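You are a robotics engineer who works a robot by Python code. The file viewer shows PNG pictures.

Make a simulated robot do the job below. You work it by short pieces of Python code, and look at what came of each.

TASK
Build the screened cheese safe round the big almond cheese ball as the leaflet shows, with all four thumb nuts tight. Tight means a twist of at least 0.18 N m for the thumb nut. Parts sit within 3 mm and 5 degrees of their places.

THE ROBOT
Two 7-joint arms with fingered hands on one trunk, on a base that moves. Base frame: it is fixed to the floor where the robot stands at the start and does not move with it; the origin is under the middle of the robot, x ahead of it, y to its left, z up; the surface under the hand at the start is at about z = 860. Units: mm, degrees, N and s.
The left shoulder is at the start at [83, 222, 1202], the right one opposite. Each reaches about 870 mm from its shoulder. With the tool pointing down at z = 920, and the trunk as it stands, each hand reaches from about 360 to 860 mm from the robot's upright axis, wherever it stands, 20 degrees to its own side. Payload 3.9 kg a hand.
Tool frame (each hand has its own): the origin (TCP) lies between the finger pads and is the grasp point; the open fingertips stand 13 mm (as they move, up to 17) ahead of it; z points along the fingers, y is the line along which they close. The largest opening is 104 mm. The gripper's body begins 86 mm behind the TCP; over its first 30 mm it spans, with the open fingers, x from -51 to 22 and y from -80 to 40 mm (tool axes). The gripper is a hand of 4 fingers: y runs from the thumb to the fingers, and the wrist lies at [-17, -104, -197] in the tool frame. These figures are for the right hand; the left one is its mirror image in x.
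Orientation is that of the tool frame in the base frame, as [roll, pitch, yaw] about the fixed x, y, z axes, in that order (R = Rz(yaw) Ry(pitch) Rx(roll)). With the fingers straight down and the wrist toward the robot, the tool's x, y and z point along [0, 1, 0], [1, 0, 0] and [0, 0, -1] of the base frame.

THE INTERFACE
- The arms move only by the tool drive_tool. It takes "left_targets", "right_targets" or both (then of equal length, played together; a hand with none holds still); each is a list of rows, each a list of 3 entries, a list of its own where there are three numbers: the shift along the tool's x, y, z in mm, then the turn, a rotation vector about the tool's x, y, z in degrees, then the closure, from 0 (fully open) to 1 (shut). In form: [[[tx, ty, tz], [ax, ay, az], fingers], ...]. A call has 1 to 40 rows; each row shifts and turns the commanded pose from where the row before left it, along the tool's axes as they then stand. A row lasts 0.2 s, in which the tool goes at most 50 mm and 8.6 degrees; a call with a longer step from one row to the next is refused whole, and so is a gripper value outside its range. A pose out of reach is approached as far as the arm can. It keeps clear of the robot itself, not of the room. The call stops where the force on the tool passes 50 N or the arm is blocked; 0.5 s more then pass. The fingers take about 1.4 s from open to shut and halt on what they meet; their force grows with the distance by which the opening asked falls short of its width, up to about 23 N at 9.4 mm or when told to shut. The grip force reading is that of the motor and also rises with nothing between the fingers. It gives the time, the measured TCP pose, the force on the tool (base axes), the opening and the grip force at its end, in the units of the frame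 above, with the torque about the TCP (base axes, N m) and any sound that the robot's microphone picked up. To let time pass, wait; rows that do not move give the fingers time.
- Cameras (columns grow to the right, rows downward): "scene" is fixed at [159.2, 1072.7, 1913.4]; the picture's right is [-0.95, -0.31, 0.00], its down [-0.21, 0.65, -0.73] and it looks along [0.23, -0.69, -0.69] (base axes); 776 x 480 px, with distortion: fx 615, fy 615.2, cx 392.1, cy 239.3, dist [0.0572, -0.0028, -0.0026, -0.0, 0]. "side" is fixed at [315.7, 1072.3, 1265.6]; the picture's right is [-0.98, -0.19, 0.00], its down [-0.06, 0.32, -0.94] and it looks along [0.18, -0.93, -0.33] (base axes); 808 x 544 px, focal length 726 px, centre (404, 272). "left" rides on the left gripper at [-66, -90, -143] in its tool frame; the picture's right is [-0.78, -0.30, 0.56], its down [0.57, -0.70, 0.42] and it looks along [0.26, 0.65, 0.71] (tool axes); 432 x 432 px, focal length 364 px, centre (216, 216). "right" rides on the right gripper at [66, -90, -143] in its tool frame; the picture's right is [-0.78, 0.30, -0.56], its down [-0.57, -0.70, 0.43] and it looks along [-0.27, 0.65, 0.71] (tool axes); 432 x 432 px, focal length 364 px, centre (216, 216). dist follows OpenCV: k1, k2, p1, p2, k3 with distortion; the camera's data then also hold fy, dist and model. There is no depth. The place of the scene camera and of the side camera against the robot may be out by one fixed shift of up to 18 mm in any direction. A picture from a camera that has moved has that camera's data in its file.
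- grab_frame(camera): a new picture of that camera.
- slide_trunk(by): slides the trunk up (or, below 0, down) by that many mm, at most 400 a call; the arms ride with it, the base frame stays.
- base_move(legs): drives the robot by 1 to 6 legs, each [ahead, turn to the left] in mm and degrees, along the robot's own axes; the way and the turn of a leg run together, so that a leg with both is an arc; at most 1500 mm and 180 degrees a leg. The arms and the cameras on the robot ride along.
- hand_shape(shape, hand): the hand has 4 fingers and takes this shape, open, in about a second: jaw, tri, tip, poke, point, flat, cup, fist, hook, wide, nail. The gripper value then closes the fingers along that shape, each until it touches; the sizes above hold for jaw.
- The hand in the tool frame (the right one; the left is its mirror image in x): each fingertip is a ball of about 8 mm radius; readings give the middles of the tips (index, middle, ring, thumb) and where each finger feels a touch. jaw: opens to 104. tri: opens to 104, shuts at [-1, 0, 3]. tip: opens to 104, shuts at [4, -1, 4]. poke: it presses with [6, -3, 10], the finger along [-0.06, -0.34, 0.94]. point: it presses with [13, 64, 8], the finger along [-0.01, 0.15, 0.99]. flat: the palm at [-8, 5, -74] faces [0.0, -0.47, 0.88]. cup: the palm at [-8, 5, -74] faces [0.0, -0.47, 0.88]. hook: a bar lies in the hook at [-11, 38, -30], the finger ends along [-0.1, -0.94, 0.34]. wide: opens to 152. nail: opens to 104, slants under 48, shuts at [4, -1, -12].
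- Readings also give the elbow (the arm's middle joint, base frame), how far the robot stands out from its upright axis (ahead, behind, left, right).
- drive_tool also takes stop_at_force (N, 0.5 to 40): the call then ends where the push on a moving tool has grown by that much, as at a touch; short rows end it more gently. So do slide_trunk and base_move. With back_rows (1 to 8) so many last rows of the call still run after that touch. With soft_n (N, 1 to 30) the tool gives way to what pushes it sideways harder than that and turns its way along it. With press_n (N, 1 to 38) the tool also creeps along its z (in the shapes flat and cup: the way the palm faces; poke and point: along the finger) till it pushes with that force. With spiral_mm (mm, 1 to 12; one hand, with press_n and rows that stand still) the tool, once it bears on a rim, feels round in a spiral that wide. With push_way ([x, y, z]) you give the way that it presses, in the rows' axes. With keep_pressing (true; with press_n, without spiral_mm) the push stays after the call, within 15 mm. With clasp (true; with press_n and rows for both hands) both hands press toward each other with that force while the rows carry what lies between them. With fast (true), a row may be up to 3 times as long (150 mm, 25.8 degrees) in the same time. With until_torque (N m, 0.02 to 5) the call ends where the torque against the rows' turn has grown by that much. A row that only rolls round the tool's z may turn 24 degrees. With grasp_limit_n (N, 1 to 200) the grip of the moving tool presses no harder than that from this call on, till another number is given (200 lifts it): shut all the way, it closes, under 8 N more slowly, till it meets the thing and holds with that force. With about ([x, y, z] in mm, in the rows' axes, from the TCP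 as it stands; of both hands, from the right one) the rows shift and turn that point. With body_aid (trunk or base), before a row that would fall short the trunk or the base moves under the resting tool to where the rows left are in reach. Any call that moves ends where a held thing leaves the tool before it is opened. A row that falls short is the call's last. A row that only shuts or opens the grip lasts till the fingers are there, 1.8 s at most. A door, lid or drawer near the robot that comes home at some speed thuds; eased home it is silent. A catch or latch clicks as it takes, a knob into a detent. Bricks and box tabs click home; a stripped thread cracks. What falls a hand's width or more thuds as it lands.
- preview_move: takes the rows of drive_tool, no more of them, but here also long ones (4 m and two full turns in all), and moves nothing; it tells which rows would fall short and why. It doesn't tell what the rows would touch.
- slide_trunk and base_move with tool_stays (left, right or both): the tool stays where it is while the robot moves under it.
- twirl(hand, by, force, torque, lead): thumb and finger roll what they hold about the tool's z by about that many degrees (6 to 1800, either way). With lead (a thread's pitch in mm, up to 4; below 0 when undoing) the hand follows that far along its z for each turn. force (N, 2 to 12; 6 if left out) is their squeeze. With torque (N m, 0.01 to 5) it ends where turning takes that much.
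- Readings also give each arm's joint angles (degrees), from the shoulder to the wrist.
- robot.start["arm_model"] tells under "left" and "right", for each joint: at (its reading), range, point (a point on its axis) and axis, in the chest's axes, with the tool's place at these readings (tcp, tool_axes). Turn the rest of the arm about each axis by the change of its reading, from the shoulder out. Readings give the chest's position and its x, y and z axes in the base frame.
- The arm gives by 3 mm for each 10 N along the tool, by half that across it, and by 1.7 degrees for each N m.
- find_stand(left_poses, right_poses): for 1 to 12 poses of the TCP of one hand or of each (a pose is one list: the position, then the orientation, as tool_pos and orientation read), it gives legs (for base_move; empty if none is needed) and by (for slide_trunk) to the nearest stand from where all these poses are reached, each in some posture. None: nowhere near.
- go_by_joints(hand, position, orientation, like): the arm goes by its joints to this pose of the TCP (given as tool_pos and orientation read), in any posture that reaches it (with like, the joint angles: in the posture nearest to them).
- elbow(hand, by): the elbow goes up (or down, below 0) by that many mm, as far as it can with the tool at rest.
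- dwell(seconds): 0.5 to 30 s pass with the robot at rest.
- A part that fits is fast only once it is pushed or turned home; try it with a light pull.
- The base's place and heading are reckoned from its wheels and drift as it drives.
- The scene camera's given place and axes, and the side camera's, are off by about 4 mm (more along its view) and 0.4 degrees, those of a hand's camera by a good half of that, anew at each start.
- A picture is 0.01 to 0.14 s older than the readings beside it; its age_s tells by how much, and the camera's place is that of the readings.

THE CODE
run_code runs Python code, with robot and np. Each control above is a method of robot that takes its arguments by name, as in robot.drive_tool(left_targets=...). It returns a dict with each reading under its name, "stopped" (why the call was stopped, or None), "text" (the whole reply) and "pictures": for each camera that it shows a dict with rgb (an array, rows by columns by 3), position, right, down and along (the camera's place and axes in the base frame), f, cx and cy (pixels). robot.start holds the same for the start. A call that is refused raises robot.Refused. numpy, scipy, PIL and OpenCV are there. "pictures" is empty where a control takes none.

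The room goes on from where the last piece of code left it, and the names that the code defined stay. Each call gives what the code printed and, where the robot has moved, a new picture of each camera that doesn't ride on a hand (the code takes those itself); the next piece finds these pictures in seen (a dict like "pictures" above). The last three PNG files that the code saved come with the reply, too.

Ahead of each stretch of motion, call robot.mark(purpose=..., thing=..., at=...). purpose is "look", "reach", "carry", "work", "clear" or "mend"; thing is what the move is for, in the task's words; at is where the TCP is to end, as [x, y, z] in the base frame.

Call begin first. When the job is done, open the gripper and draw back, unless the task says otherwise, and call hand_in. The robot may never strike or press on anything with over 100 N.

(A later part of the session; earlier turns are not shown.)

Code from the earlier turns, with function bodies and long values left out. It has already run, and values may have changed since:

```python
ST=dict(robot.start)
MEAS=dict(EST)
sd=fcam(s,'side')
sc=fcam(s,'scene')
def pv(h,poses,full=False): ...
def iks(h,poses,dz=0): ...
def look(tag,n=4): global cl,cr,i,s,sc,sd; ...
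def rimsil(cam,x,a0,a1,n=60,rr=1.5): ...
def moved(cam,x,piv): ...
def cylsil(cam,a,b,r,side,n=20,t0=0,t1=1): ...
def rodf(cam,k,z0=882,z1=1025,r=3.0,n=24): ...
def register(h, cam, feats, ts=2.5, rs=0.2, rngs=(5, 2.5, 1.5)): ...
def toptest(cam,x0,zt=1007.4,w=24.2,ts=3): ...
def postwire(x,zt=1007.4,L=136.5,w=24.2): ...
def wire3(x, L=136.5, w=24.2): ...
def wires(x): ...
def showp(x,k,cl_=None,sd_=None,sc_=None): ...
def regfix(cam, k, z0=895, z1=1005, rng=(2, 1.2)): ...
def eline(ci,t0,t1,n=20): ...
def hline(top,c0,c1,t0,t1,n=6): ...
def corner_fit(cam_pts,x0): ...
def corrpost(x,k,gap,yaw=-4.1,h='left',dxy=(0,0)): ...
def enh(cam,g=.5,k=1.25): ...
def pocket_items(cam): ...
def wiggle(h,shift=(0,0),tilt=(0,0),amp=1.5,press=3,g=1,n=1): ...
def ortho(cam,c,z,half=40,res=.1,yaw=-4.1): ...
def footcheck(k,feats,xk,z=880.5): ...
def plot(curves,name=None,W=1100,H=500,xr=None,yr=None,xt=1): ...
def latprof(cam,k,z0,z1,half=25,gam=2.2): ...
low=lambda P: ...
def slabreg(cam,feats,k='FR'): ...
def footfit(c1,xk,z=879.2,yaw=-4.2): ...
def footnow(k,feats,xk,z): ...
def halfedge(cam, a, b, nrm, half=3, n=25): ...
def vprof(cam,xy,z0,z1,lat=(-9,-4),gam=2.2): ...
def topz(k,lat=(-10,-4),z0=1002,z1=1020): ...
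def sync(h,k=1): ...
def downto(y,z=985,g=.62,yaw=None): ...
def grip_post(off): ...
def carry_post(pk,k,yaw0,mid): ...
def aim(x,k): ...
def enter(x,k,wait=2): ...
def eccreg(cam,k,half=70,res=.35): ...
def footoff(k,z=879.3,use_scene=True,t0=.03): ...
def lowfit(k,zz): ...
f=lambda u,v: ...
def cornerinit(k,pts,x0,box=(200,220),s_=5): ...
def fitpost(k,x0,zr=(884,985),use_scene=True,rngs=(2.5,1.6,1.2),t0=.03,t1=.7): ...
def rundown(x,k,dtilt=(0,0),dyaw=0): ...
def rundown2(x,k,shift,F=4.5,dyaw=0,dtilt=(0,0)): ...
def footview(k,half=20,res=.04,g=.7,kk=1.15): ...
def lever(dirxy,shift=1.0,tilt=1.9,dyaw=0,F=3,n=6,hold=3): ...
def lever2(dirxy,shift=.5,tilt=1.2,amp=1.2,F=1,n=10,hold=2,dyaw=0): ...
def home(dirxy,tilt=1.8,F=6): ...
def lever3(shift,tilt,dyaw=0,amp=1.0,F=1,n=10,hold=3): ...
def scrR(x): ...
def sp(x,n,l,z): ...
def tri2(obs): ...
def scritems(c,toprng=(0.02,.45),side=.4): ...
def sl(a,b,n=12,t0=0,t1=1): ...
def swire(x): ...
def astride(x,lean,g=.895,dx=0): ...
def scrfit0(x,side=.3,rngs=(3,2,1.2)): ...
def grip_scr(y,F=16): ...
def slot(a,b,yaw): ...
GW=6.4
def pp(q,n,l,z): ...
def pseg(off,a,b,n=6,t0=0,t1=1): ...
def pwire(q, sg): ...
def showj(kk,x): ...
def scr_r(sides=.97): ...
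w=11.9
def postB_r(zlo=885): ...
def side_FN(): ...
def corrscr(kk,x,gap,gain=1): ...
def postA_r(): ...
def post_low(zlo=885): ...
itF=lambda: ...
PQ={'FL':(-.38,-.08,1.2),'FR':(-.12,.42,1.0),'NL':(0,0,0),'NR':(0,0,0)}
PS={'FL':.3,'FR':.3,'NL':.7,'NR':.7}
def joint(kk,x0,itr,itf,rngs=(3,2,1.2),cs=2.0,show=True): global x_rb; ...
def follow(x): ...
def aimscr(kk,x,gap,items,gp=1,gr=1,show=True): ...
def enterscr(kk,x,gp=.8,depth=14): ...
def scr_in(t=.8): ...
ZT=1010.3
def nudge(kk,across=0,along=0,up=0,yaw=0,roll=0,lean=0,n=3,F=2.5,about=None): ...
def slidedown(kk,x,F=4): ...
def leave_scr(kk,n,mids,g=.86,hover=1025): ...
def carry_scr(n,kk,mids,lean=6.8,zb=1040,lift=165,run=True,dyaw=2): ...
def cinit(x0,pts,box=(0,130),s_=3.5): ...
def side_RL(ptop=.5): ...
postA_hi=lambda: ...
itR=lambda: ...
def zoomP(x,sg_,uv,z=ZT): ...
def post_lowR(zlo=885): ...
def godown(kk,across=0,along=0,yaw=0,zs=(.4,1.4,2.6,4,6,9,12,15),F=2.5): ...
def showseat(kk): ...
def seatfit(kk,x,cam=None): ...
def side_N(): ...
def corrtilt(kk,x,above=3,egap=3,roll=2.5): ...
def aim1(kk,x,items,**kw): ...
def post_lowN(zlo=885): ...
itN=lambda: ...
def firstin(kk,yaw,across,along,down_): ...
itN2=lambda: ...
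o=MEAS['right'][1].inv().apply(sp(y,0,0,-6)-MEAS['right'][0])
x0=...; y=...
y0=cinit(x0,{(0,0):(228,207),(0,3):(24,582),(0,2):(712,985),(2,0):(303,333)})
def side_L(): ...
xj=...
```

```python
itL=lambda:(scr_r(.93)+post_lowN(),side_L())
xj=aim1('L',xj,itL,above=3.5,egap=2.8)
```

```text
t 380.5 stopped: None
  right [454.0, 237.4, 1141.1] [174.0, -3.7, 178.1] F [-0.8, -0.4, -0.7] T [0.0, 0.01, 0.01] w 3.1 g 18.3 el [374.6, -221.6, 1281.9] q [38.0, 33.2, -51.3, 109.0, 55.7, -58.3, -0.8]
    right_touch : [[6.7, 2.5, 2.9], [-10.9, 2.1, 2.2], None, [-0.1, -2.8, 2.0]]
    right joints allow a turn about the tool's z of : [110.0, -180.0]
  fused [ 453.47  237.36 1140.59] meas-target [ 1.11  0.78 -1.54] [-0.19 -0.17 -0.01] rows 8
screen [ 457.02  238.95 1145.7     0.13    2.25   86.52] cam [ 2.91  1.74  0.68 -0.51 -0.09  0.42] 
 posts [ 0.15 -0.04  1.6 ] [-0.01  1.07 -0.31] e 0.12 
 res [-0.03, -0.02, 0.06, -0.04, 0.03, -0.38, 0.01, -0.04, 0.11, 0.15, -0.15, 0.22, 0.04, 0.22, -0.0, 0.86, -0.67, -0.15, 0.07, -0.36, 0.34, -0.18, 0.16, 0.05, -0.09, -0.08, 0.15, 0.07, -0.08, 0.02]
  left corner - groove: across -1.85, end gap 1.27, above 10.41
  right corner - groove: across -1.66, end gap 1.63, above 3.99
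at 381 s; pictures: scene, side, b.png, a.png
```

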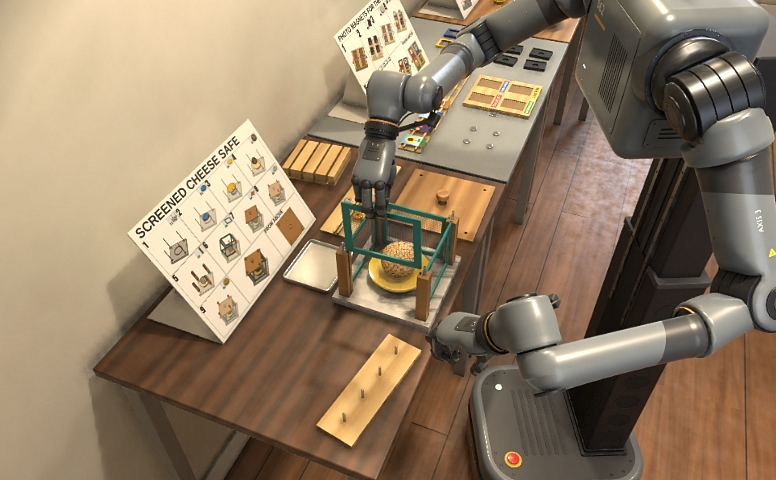

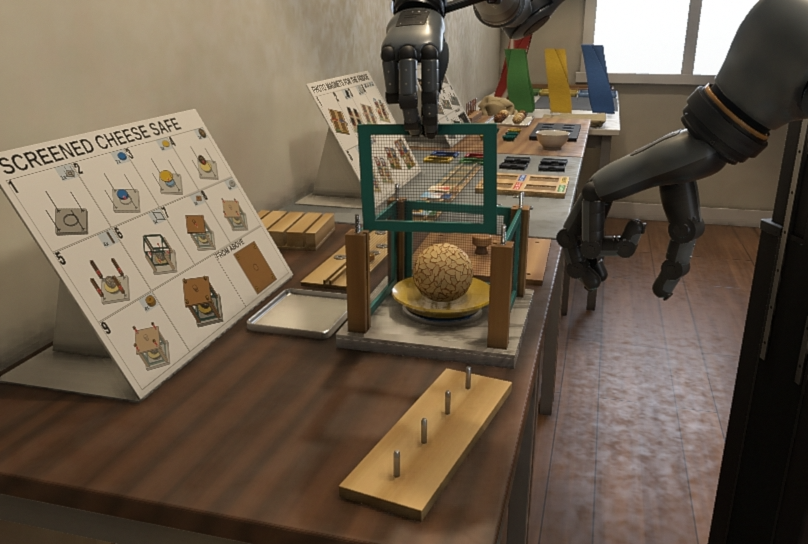

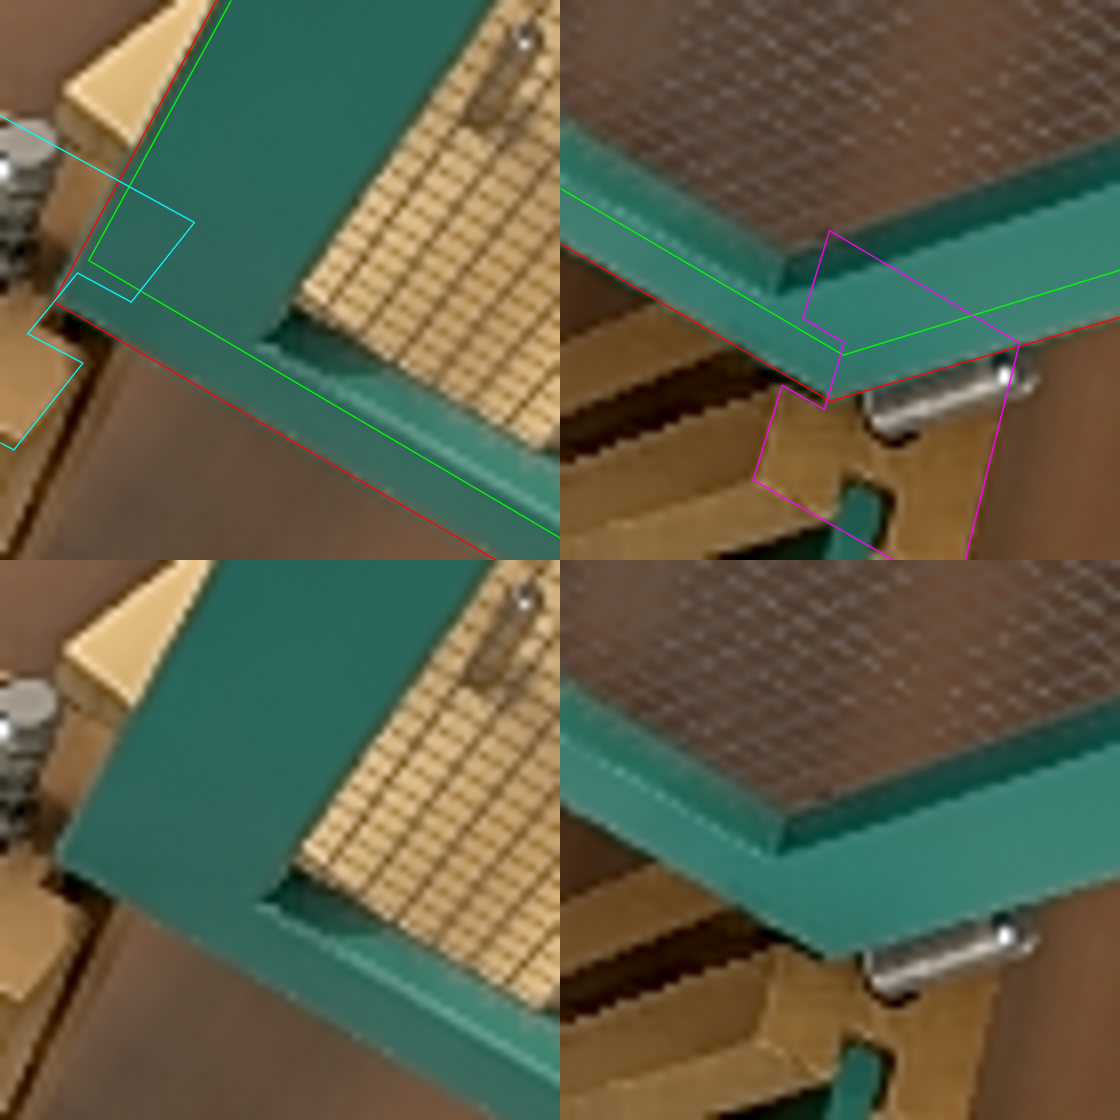

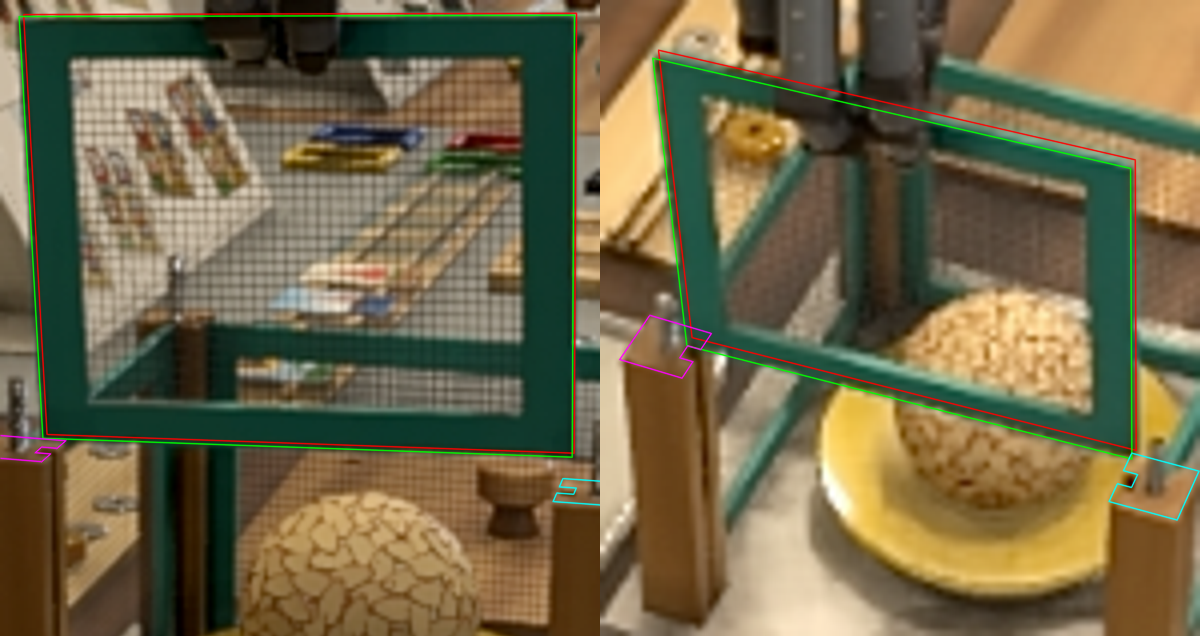

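```python
r=nudge('L',across=1.9,along=0.6,up=-0.8)
look('L aim2',6); xj=joint('L',follow(xj),*itL())
```

```text
t 381.5 stopped: None
  right [453.3, 240.2, 1139.1] [174.1, -3.7, 178.1] F [-0.1, -1.0, -0.3] T [0.03, -0.03, 0.0] w 3.1 g 17.8 el [377.9, -221.0, 1279.2] q [38.2, 32.8, -51.5, 108.7, 55.5, -58.3, -0.6]
    right_touch : [[6.6, 2.6, 2.8], [-11.5, 2.1, 1.5], None, [-0.4, -2.9, 2.2]]
    right joints allow a turn about the tool's z of : [110.0, -180.0]
  fused [ 452.45  239.72 1139.47] meas-target [ 0.56  1.2  -1.87] [-0.22 -0.17 -0.08] rows 4
screen [ 456.25  241.   1144.97    0.04    2.31   86.5 ] cam [ 3.13  1.49  1.04 -0.4  -0.04  0.46] 
 posts [ 0.2  -0.04  1.68] [-0.06  1.25 -0.02] e 0.11 
 res [-0.04, -0.04, 0.1, -0.01, 0.04, -0.37, -0.03, -0.02, 0.12, -0.25, -0.14, 0.24, -0.07, -0.25, -0.0, 0.48, -0.2, -0.41, 0.06, -0.39, 0.34, -0.18, 0.08, 0.09, -0.1, -0.04, 0.13, 0.11, -0.08, 0.04]
  left corner - groove: across 0.37, end gap 0.18, above 9.77
  right corner - groove: across 0.38, end gap 2.61, above 3.19
at 382 s; pictures: scene, side, b.png, a.png
```

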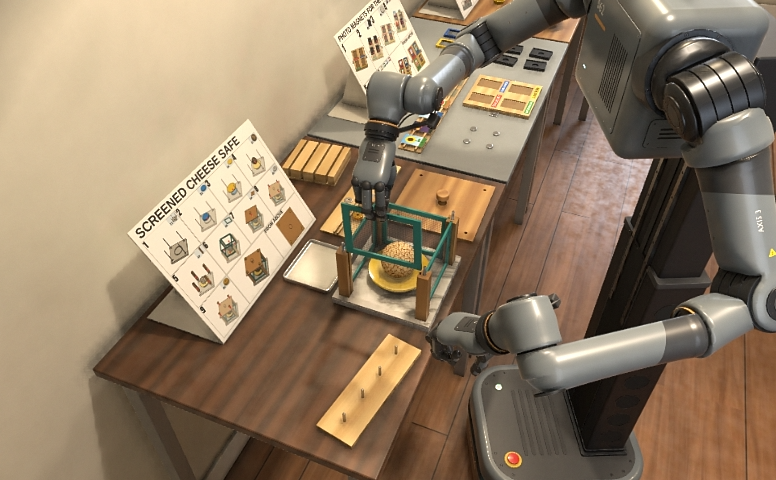

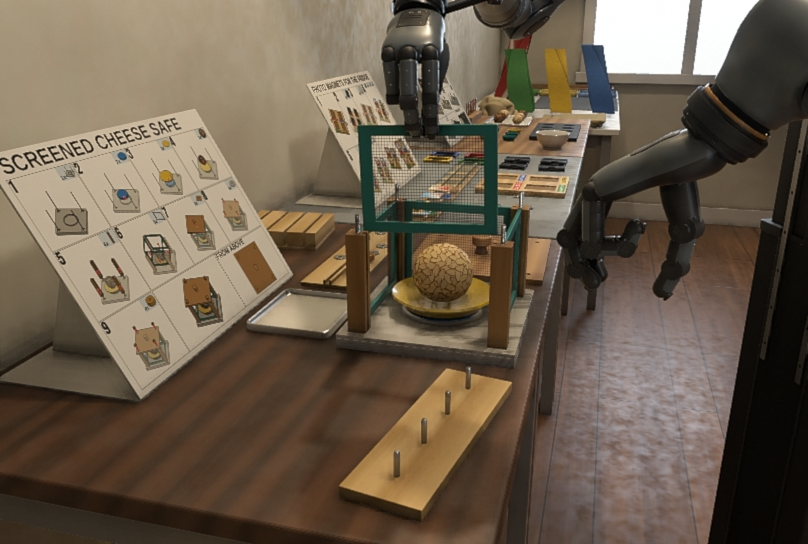

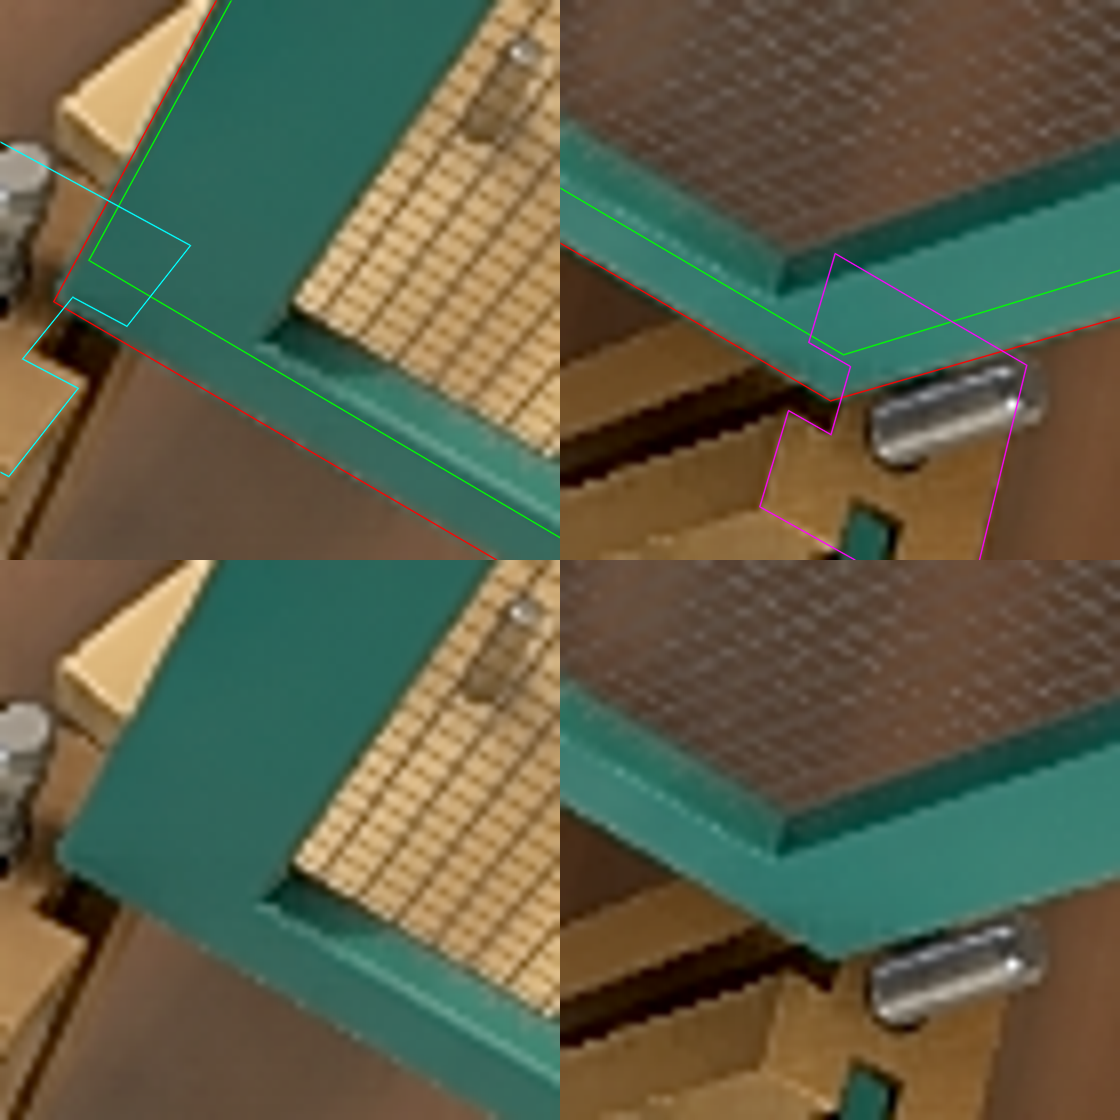

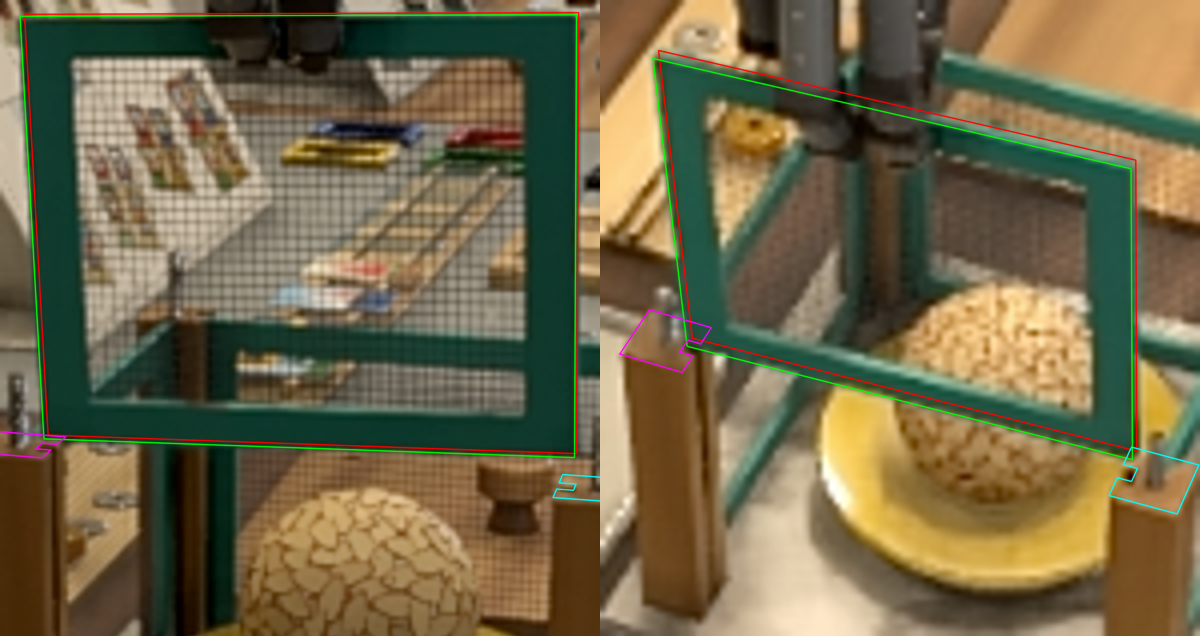

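```python
r=firstin('L',0,-0.25,-1.7,7.0)
look('L in1',6); xj=joint('L',follow(xj),scr_in(.88)+post_lowN(),side_L()[2:],rngs=(4,3,2,1.5,1.2))
```

```text
t 383.1 stopped: None
  right [453.9, 239.1, 1133.6] [174.0, -3.8, 178.1] F [0.1, -0.2, -0.4] T [0.01, 0.0, -0.01] w 3.7 g 17.6 el [373.1, -219.0, 1275.4] q [37.8, 32.7, -51.8, 108.0, 55.3, -57.5, -1.2]
    right_touch : [[8.0, 2.0, 2.9], [-10.9, 0.7, 1.0], None, [-0.2, -3.0, 2.4]]
    right joints allow a turn about the tool's z of : [110.0, -180.0]
  fused [ 453.44  238.97 1132.96] meas-target [-0.12  0.81 -1.37] [-0.2  -0.07 -0.07] rows 7
screen [ 457.61  240.2  1137.85   -0.49    2.32   85.46] cam [ 3.57  1.54  0.35 -0.32  0.01  0.12] 
 posts [ 0.8  -0.06  3.31] [-0.12  0.75 -0.41] e 0.12 
 res [0.02, -0.01, 0.14, -0.06, 0.08, -0.43, -0.02, -0.11, 0.07, 0.0, -0.21, 0.22, -0.09, 0.14, -0.09, 1.12, -0.4, 0.21, 1.05, -0.23, 0.2, -0.01, -0.15, -0.02, 0.22, 0.12, -0.13, 0.07]
  left corner - groove: across 2.17, end gap 1.00, above 2.67
  right corner - groove: across -0.04, end gap 1.19, above -3.95
at 383 s; pictures: scene, side, b.png, a.png
```

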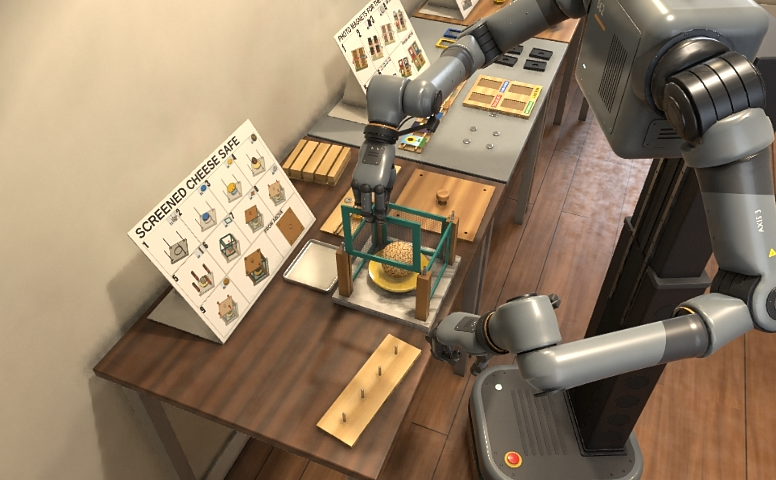

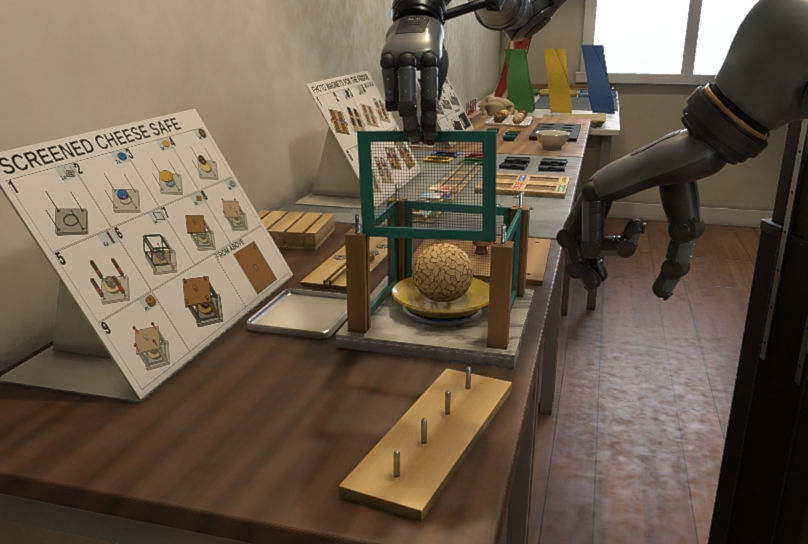

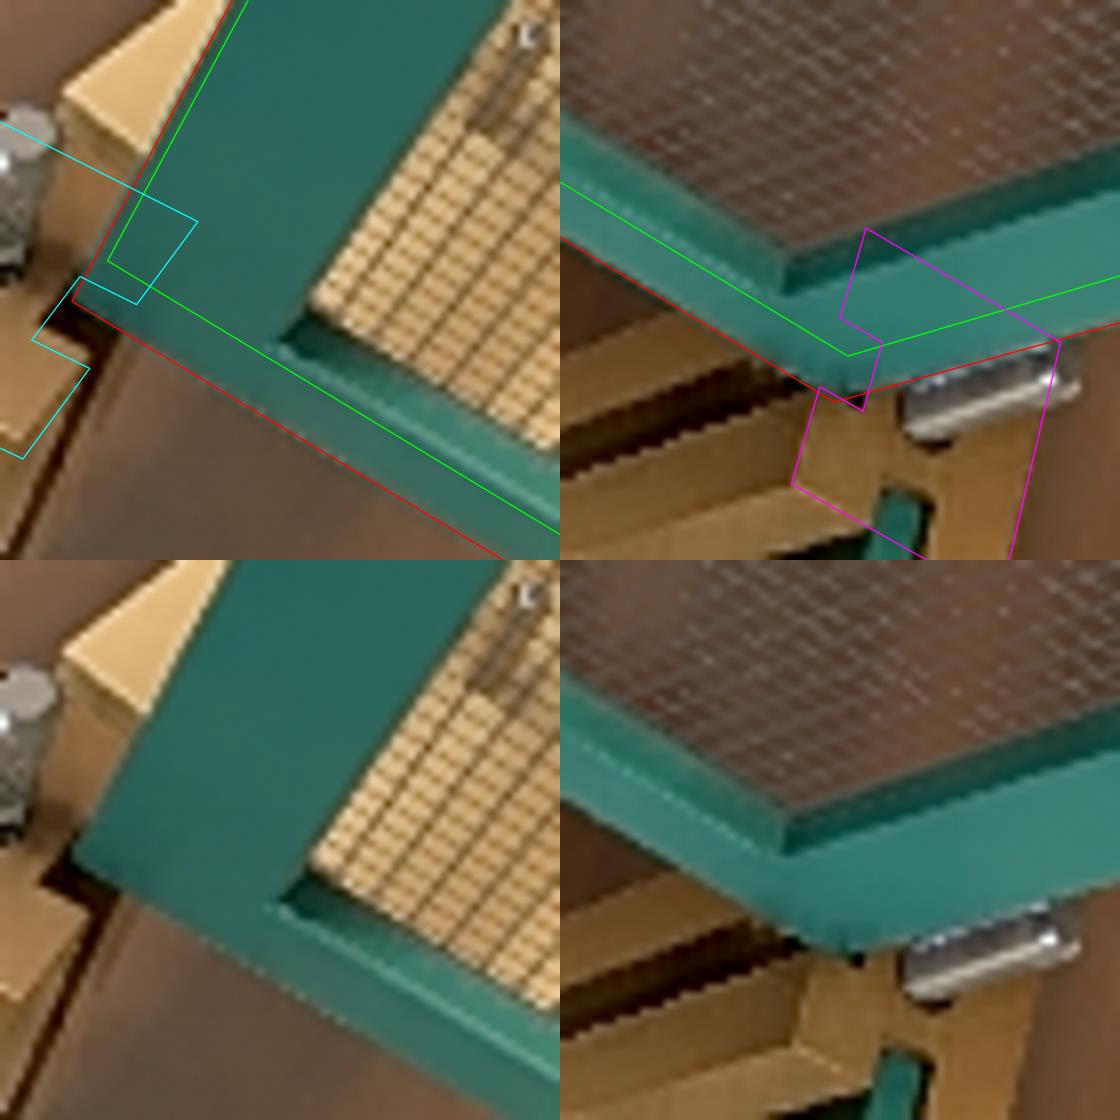

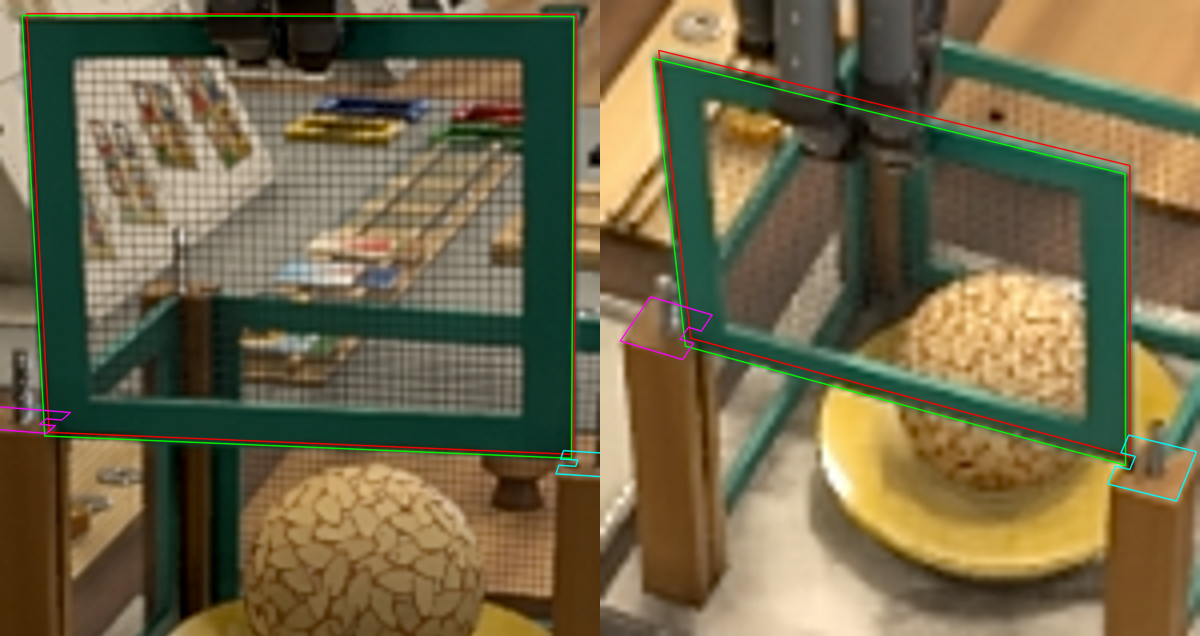

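```python
r=nudge('L',across=-1.0,along=-0.3,up=-0.3,yaw=0.15)
look('L in2',6); xj=joint('L',follow(xj),scr_in(.88)+post_lowN(),side_L()[2:],rngs=(4,3,2,1.5,1.2))
```

```text
t 384.1 stopped: None
  right [456.3, 239.2, 1131.9] [174.0, -3.7, 178.1] F [-0.4, 0.4, 0.0] T [0.01, 0.01, 0.01] w 3.6 g 18.1 el [373.1, -219.0, 1275.4] q [37.8, 32.7, -51.8, 107.8, 55.5, -57.4, -1.5]
    right_touch : [[7.0, 2.3, 3.5], [-11.1, 1.4, 1.1], None, [0.4, -3.2, 1.6]]
    right joints allow a turn about the tool's z of : [120.0, -180.0]
  fused [ 455.38  238.91 1131.21] meas-target [ 1.58  1.77 -2.82] [-0.2  -0.12 -0.18] rows 4
screen [ 458.9   239.74 1137.09   -0.67    2.53   85.51] cam [ 2.86  1.35  1.12 -0.31 -0.05  0.15] 
 posts [ 0.33 -0.05  2.08] [ 0.25  0.48 -0.77] e 0.12 
 res [-0.0, -0.06, 0.11, -0.02, 0.1, -0.32, -0.04, -0.03, 0.1, 0.15, -0.15, 0.17, -0.04, 0.22, -0.08, 0.6, -0.93, -0.52, 0.11, -0.06, -0.02, 0.06, -0.12, 0.01, 0.22, 0.05, -0.11, 0.12]
  left corner - groove: across 2.28, end gap 2.32, above 2.23
  right corner - groove: across 0.28, end gap 0.74, above -4.98
at 384 s; pictures: scene, side, b.png, a.png
```

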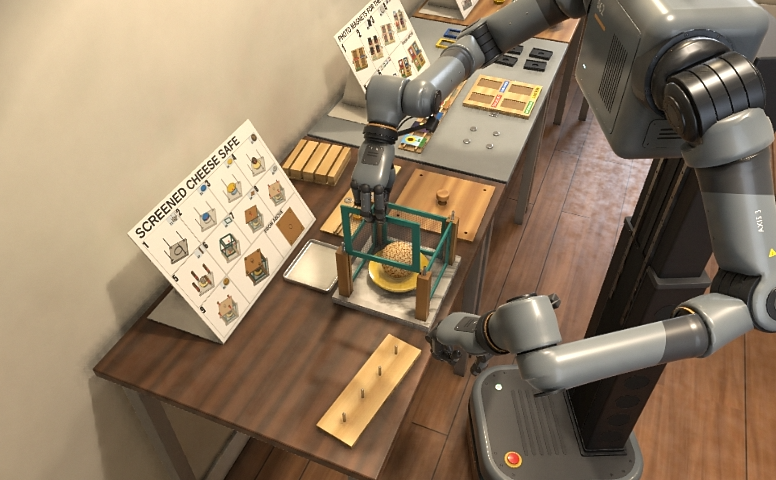

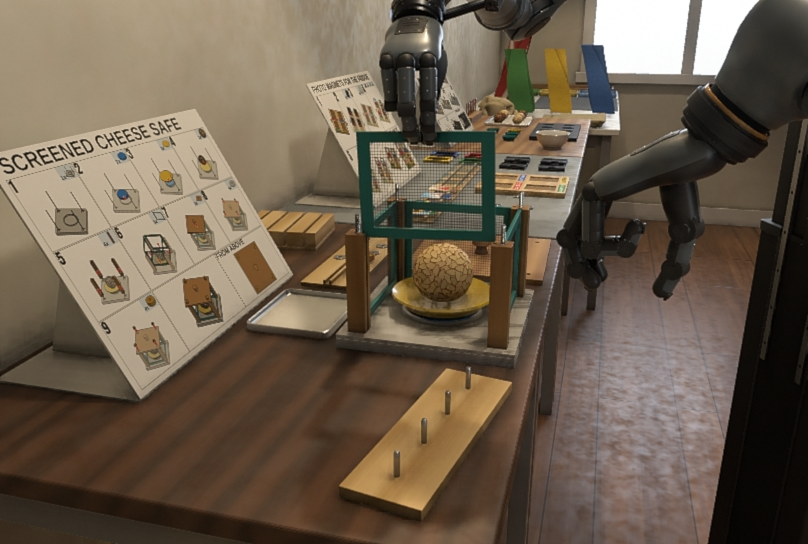

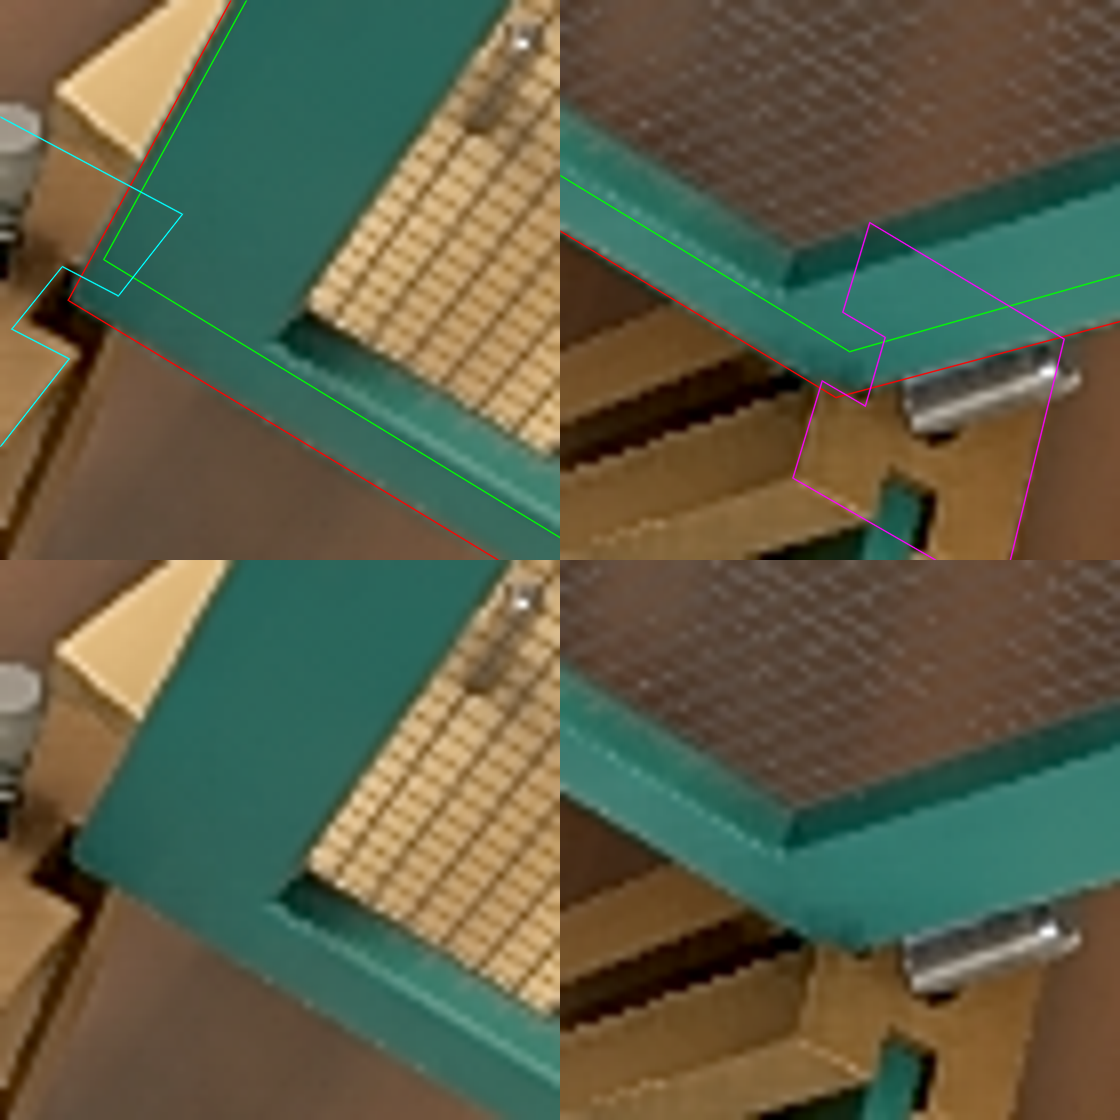

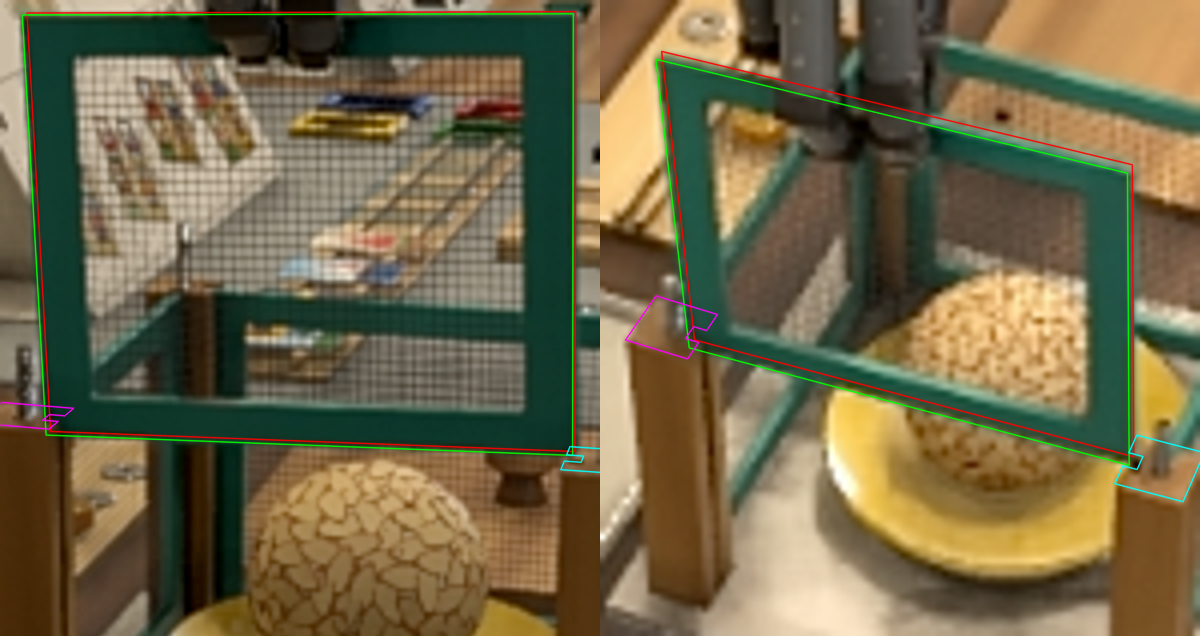

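```python
r=nudge('L',across=-0.9,along=0.5,up=0.0,yaw=0.75)
look('L in3',6); xj=joint('L',follow(xj),scr_in(.88)+post_lowN(),side_L()[2:],rngs=(4,3,2,1.5,1.2))
```

```text
t 385.1 stopped: None
  right [454.2, 237.1, 1132.6] [174.0, -3.7, 178.6] F [-0.2, -0.7, -0.6] T [0.01, 0.03, 0.02] w 3.6 g 17.8 el [370.7, -221.4, 1278.4] q [37.7, 32.9, -51.8, 107.9, 56.0, -57.4, -2.1]
    right_touch : [[7.4, 1.8, 3.6], [-11.1, 0.4, 1.9], None, [0.2, -3.0, 2.1]]
    right joints allow a turn about the tool's z of : [120.0, -170.0]
  fused [ 453.62  237.55 1132.11] meas-target [ 0.38  1.27 -1.92] [-0.16 -0.15 -0.45] rows 4
screen [ 457.97  238.08 1136.65   -0.94    2.25   86.16] cam [ 3.74  0.88  0.01 -0.34 -0.02  0.33] 
 posts [0.34 0.19 2.32] [ 0.06  0.39 -0.66] e 0.1 
 res [0.04, -0.06, 0.1, -0.03, 0.08, -0.4, -0.02, -0.05, 0.1, 0.03, -0.14, 0.15, 0.05, -0.39, -0.07, 0.38, 0.05, -0.69, 0.15, -0.09, 0.1, 0.07, -0.1, -0.07, 0.23, -0.01, -0.12, 0.03]
  left corner - groove: across -0.11, end gap 2.10, above 1.37
  right corner - groove: across 0.14, end gap 0.75, above -5.04
at 385 s; pictures: scene, side, b.png, a.png
```

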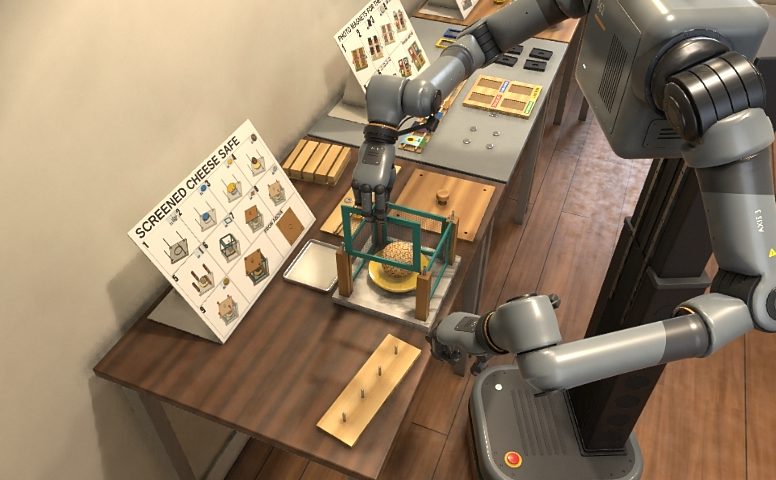

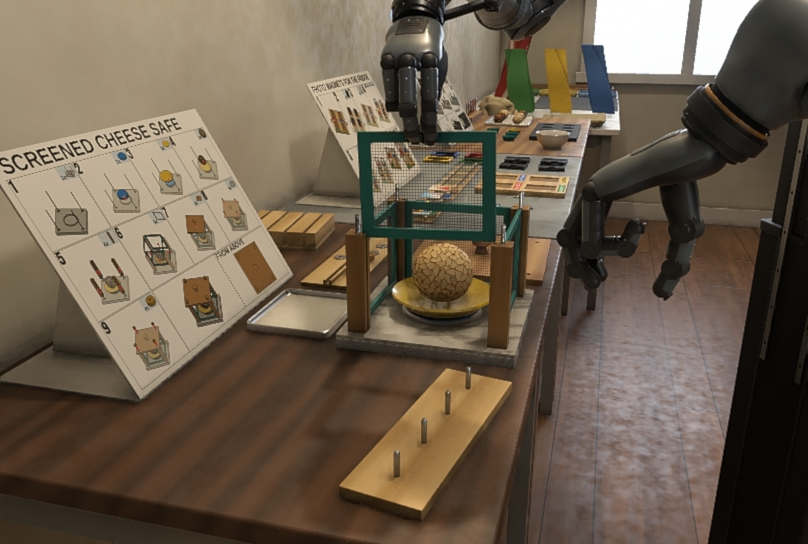

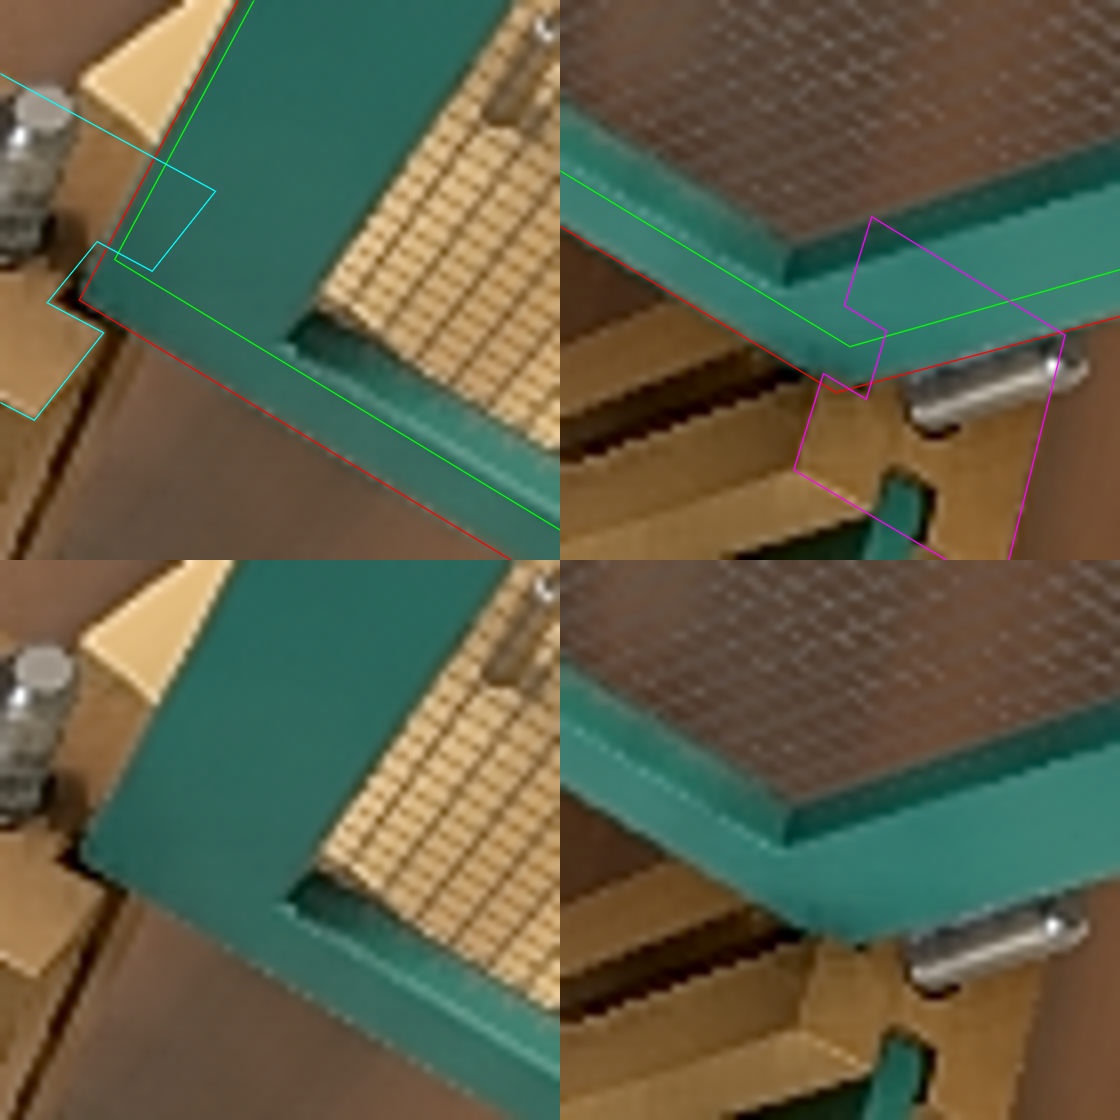

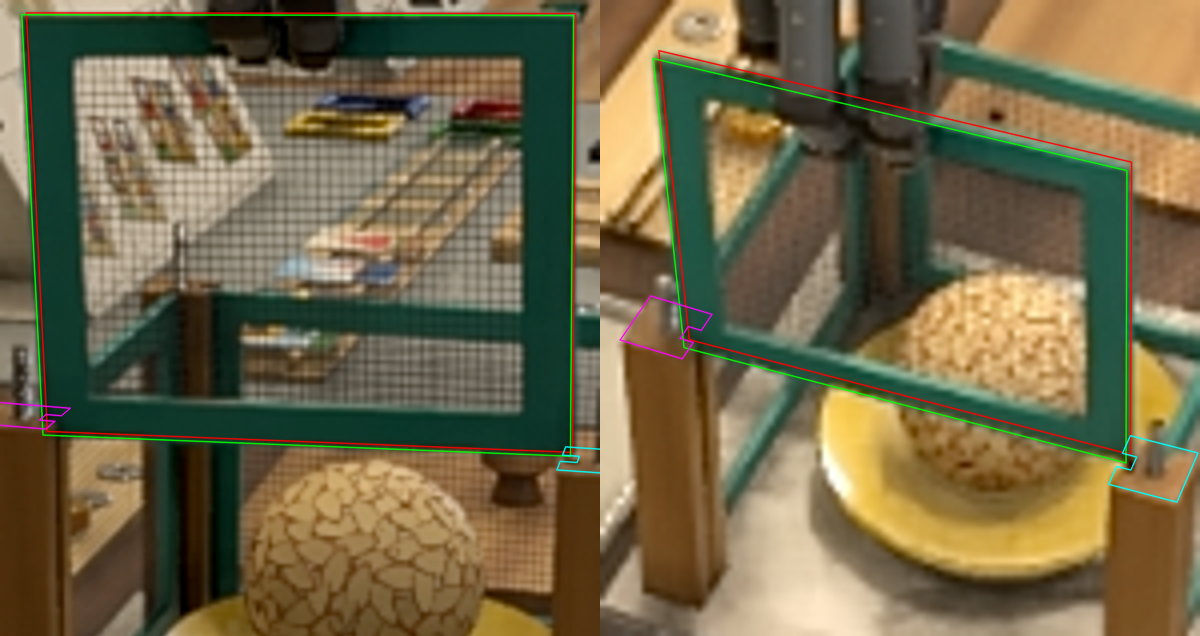

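```python
r=godown('L',0.1,0.3,0,zs=(.8,2,3.3,4.6,6,8,10.5))
look('L in4',6); xj=joint('L',follow(xj),scr_in(.8)+post_lowN(),side_L()[2:],rngs=(4,3,2,1.5,1.2))
```

```text
t 386.9 stopped: None
  right [454.4, 237.4, 1122.8] [174.1, -3.8, 178.6] F [0.6, -0.1, -0.7] T [0.0, 0.01, -0.03] w 3.6 g 18.3 el [371.0, -220.2, 1276.0] q [37.2, 32.6, -52.3, 107.1, 55.5, -56.5, -2.6]
    right_touch : [[8.2, 1.6, 2.6], [-11.5, 1.2, 2.3], None, [-0.3, -3.1, 1.9]]
    right joints allow a turn about the tool's z of : [120.0, -170.0]
  fused [ 453.61  237.08 1122.44] meas-target [ 0.66  0.69 -1.09] [-0.29 -0.08 -0.47] rows 7
screen [ 457.57  238.   1127.36   -1.1     2.28   86.03] cam [ 3.29  1.35  0.34 -0.2  -0.06  0.3 ] 
 posts [0.43 0.22 2.55] [ 0.03  0.48 -0.63] e 0.1 
 res [0.05, -0.09, 0.06, 0.0, 0.03, -0.43, -0.04, -0.05, 0.09, 0.06, -0.15, 0.16, 0.04, -0.17, -0.11, -0.05, -0.17, -0.11, 0.13, -0.11, 0.16, 0.02, -0.12, -0.06, 0.22, 0.02, -0.23, 0.02]
  left corner - groove: across 0.26, end gap 1.56, above -7.87
  right corner - groove: across 0.15, end gap 1.17, above -14.37
at 387 s; pictures: scene, side, b.png, a.png
```

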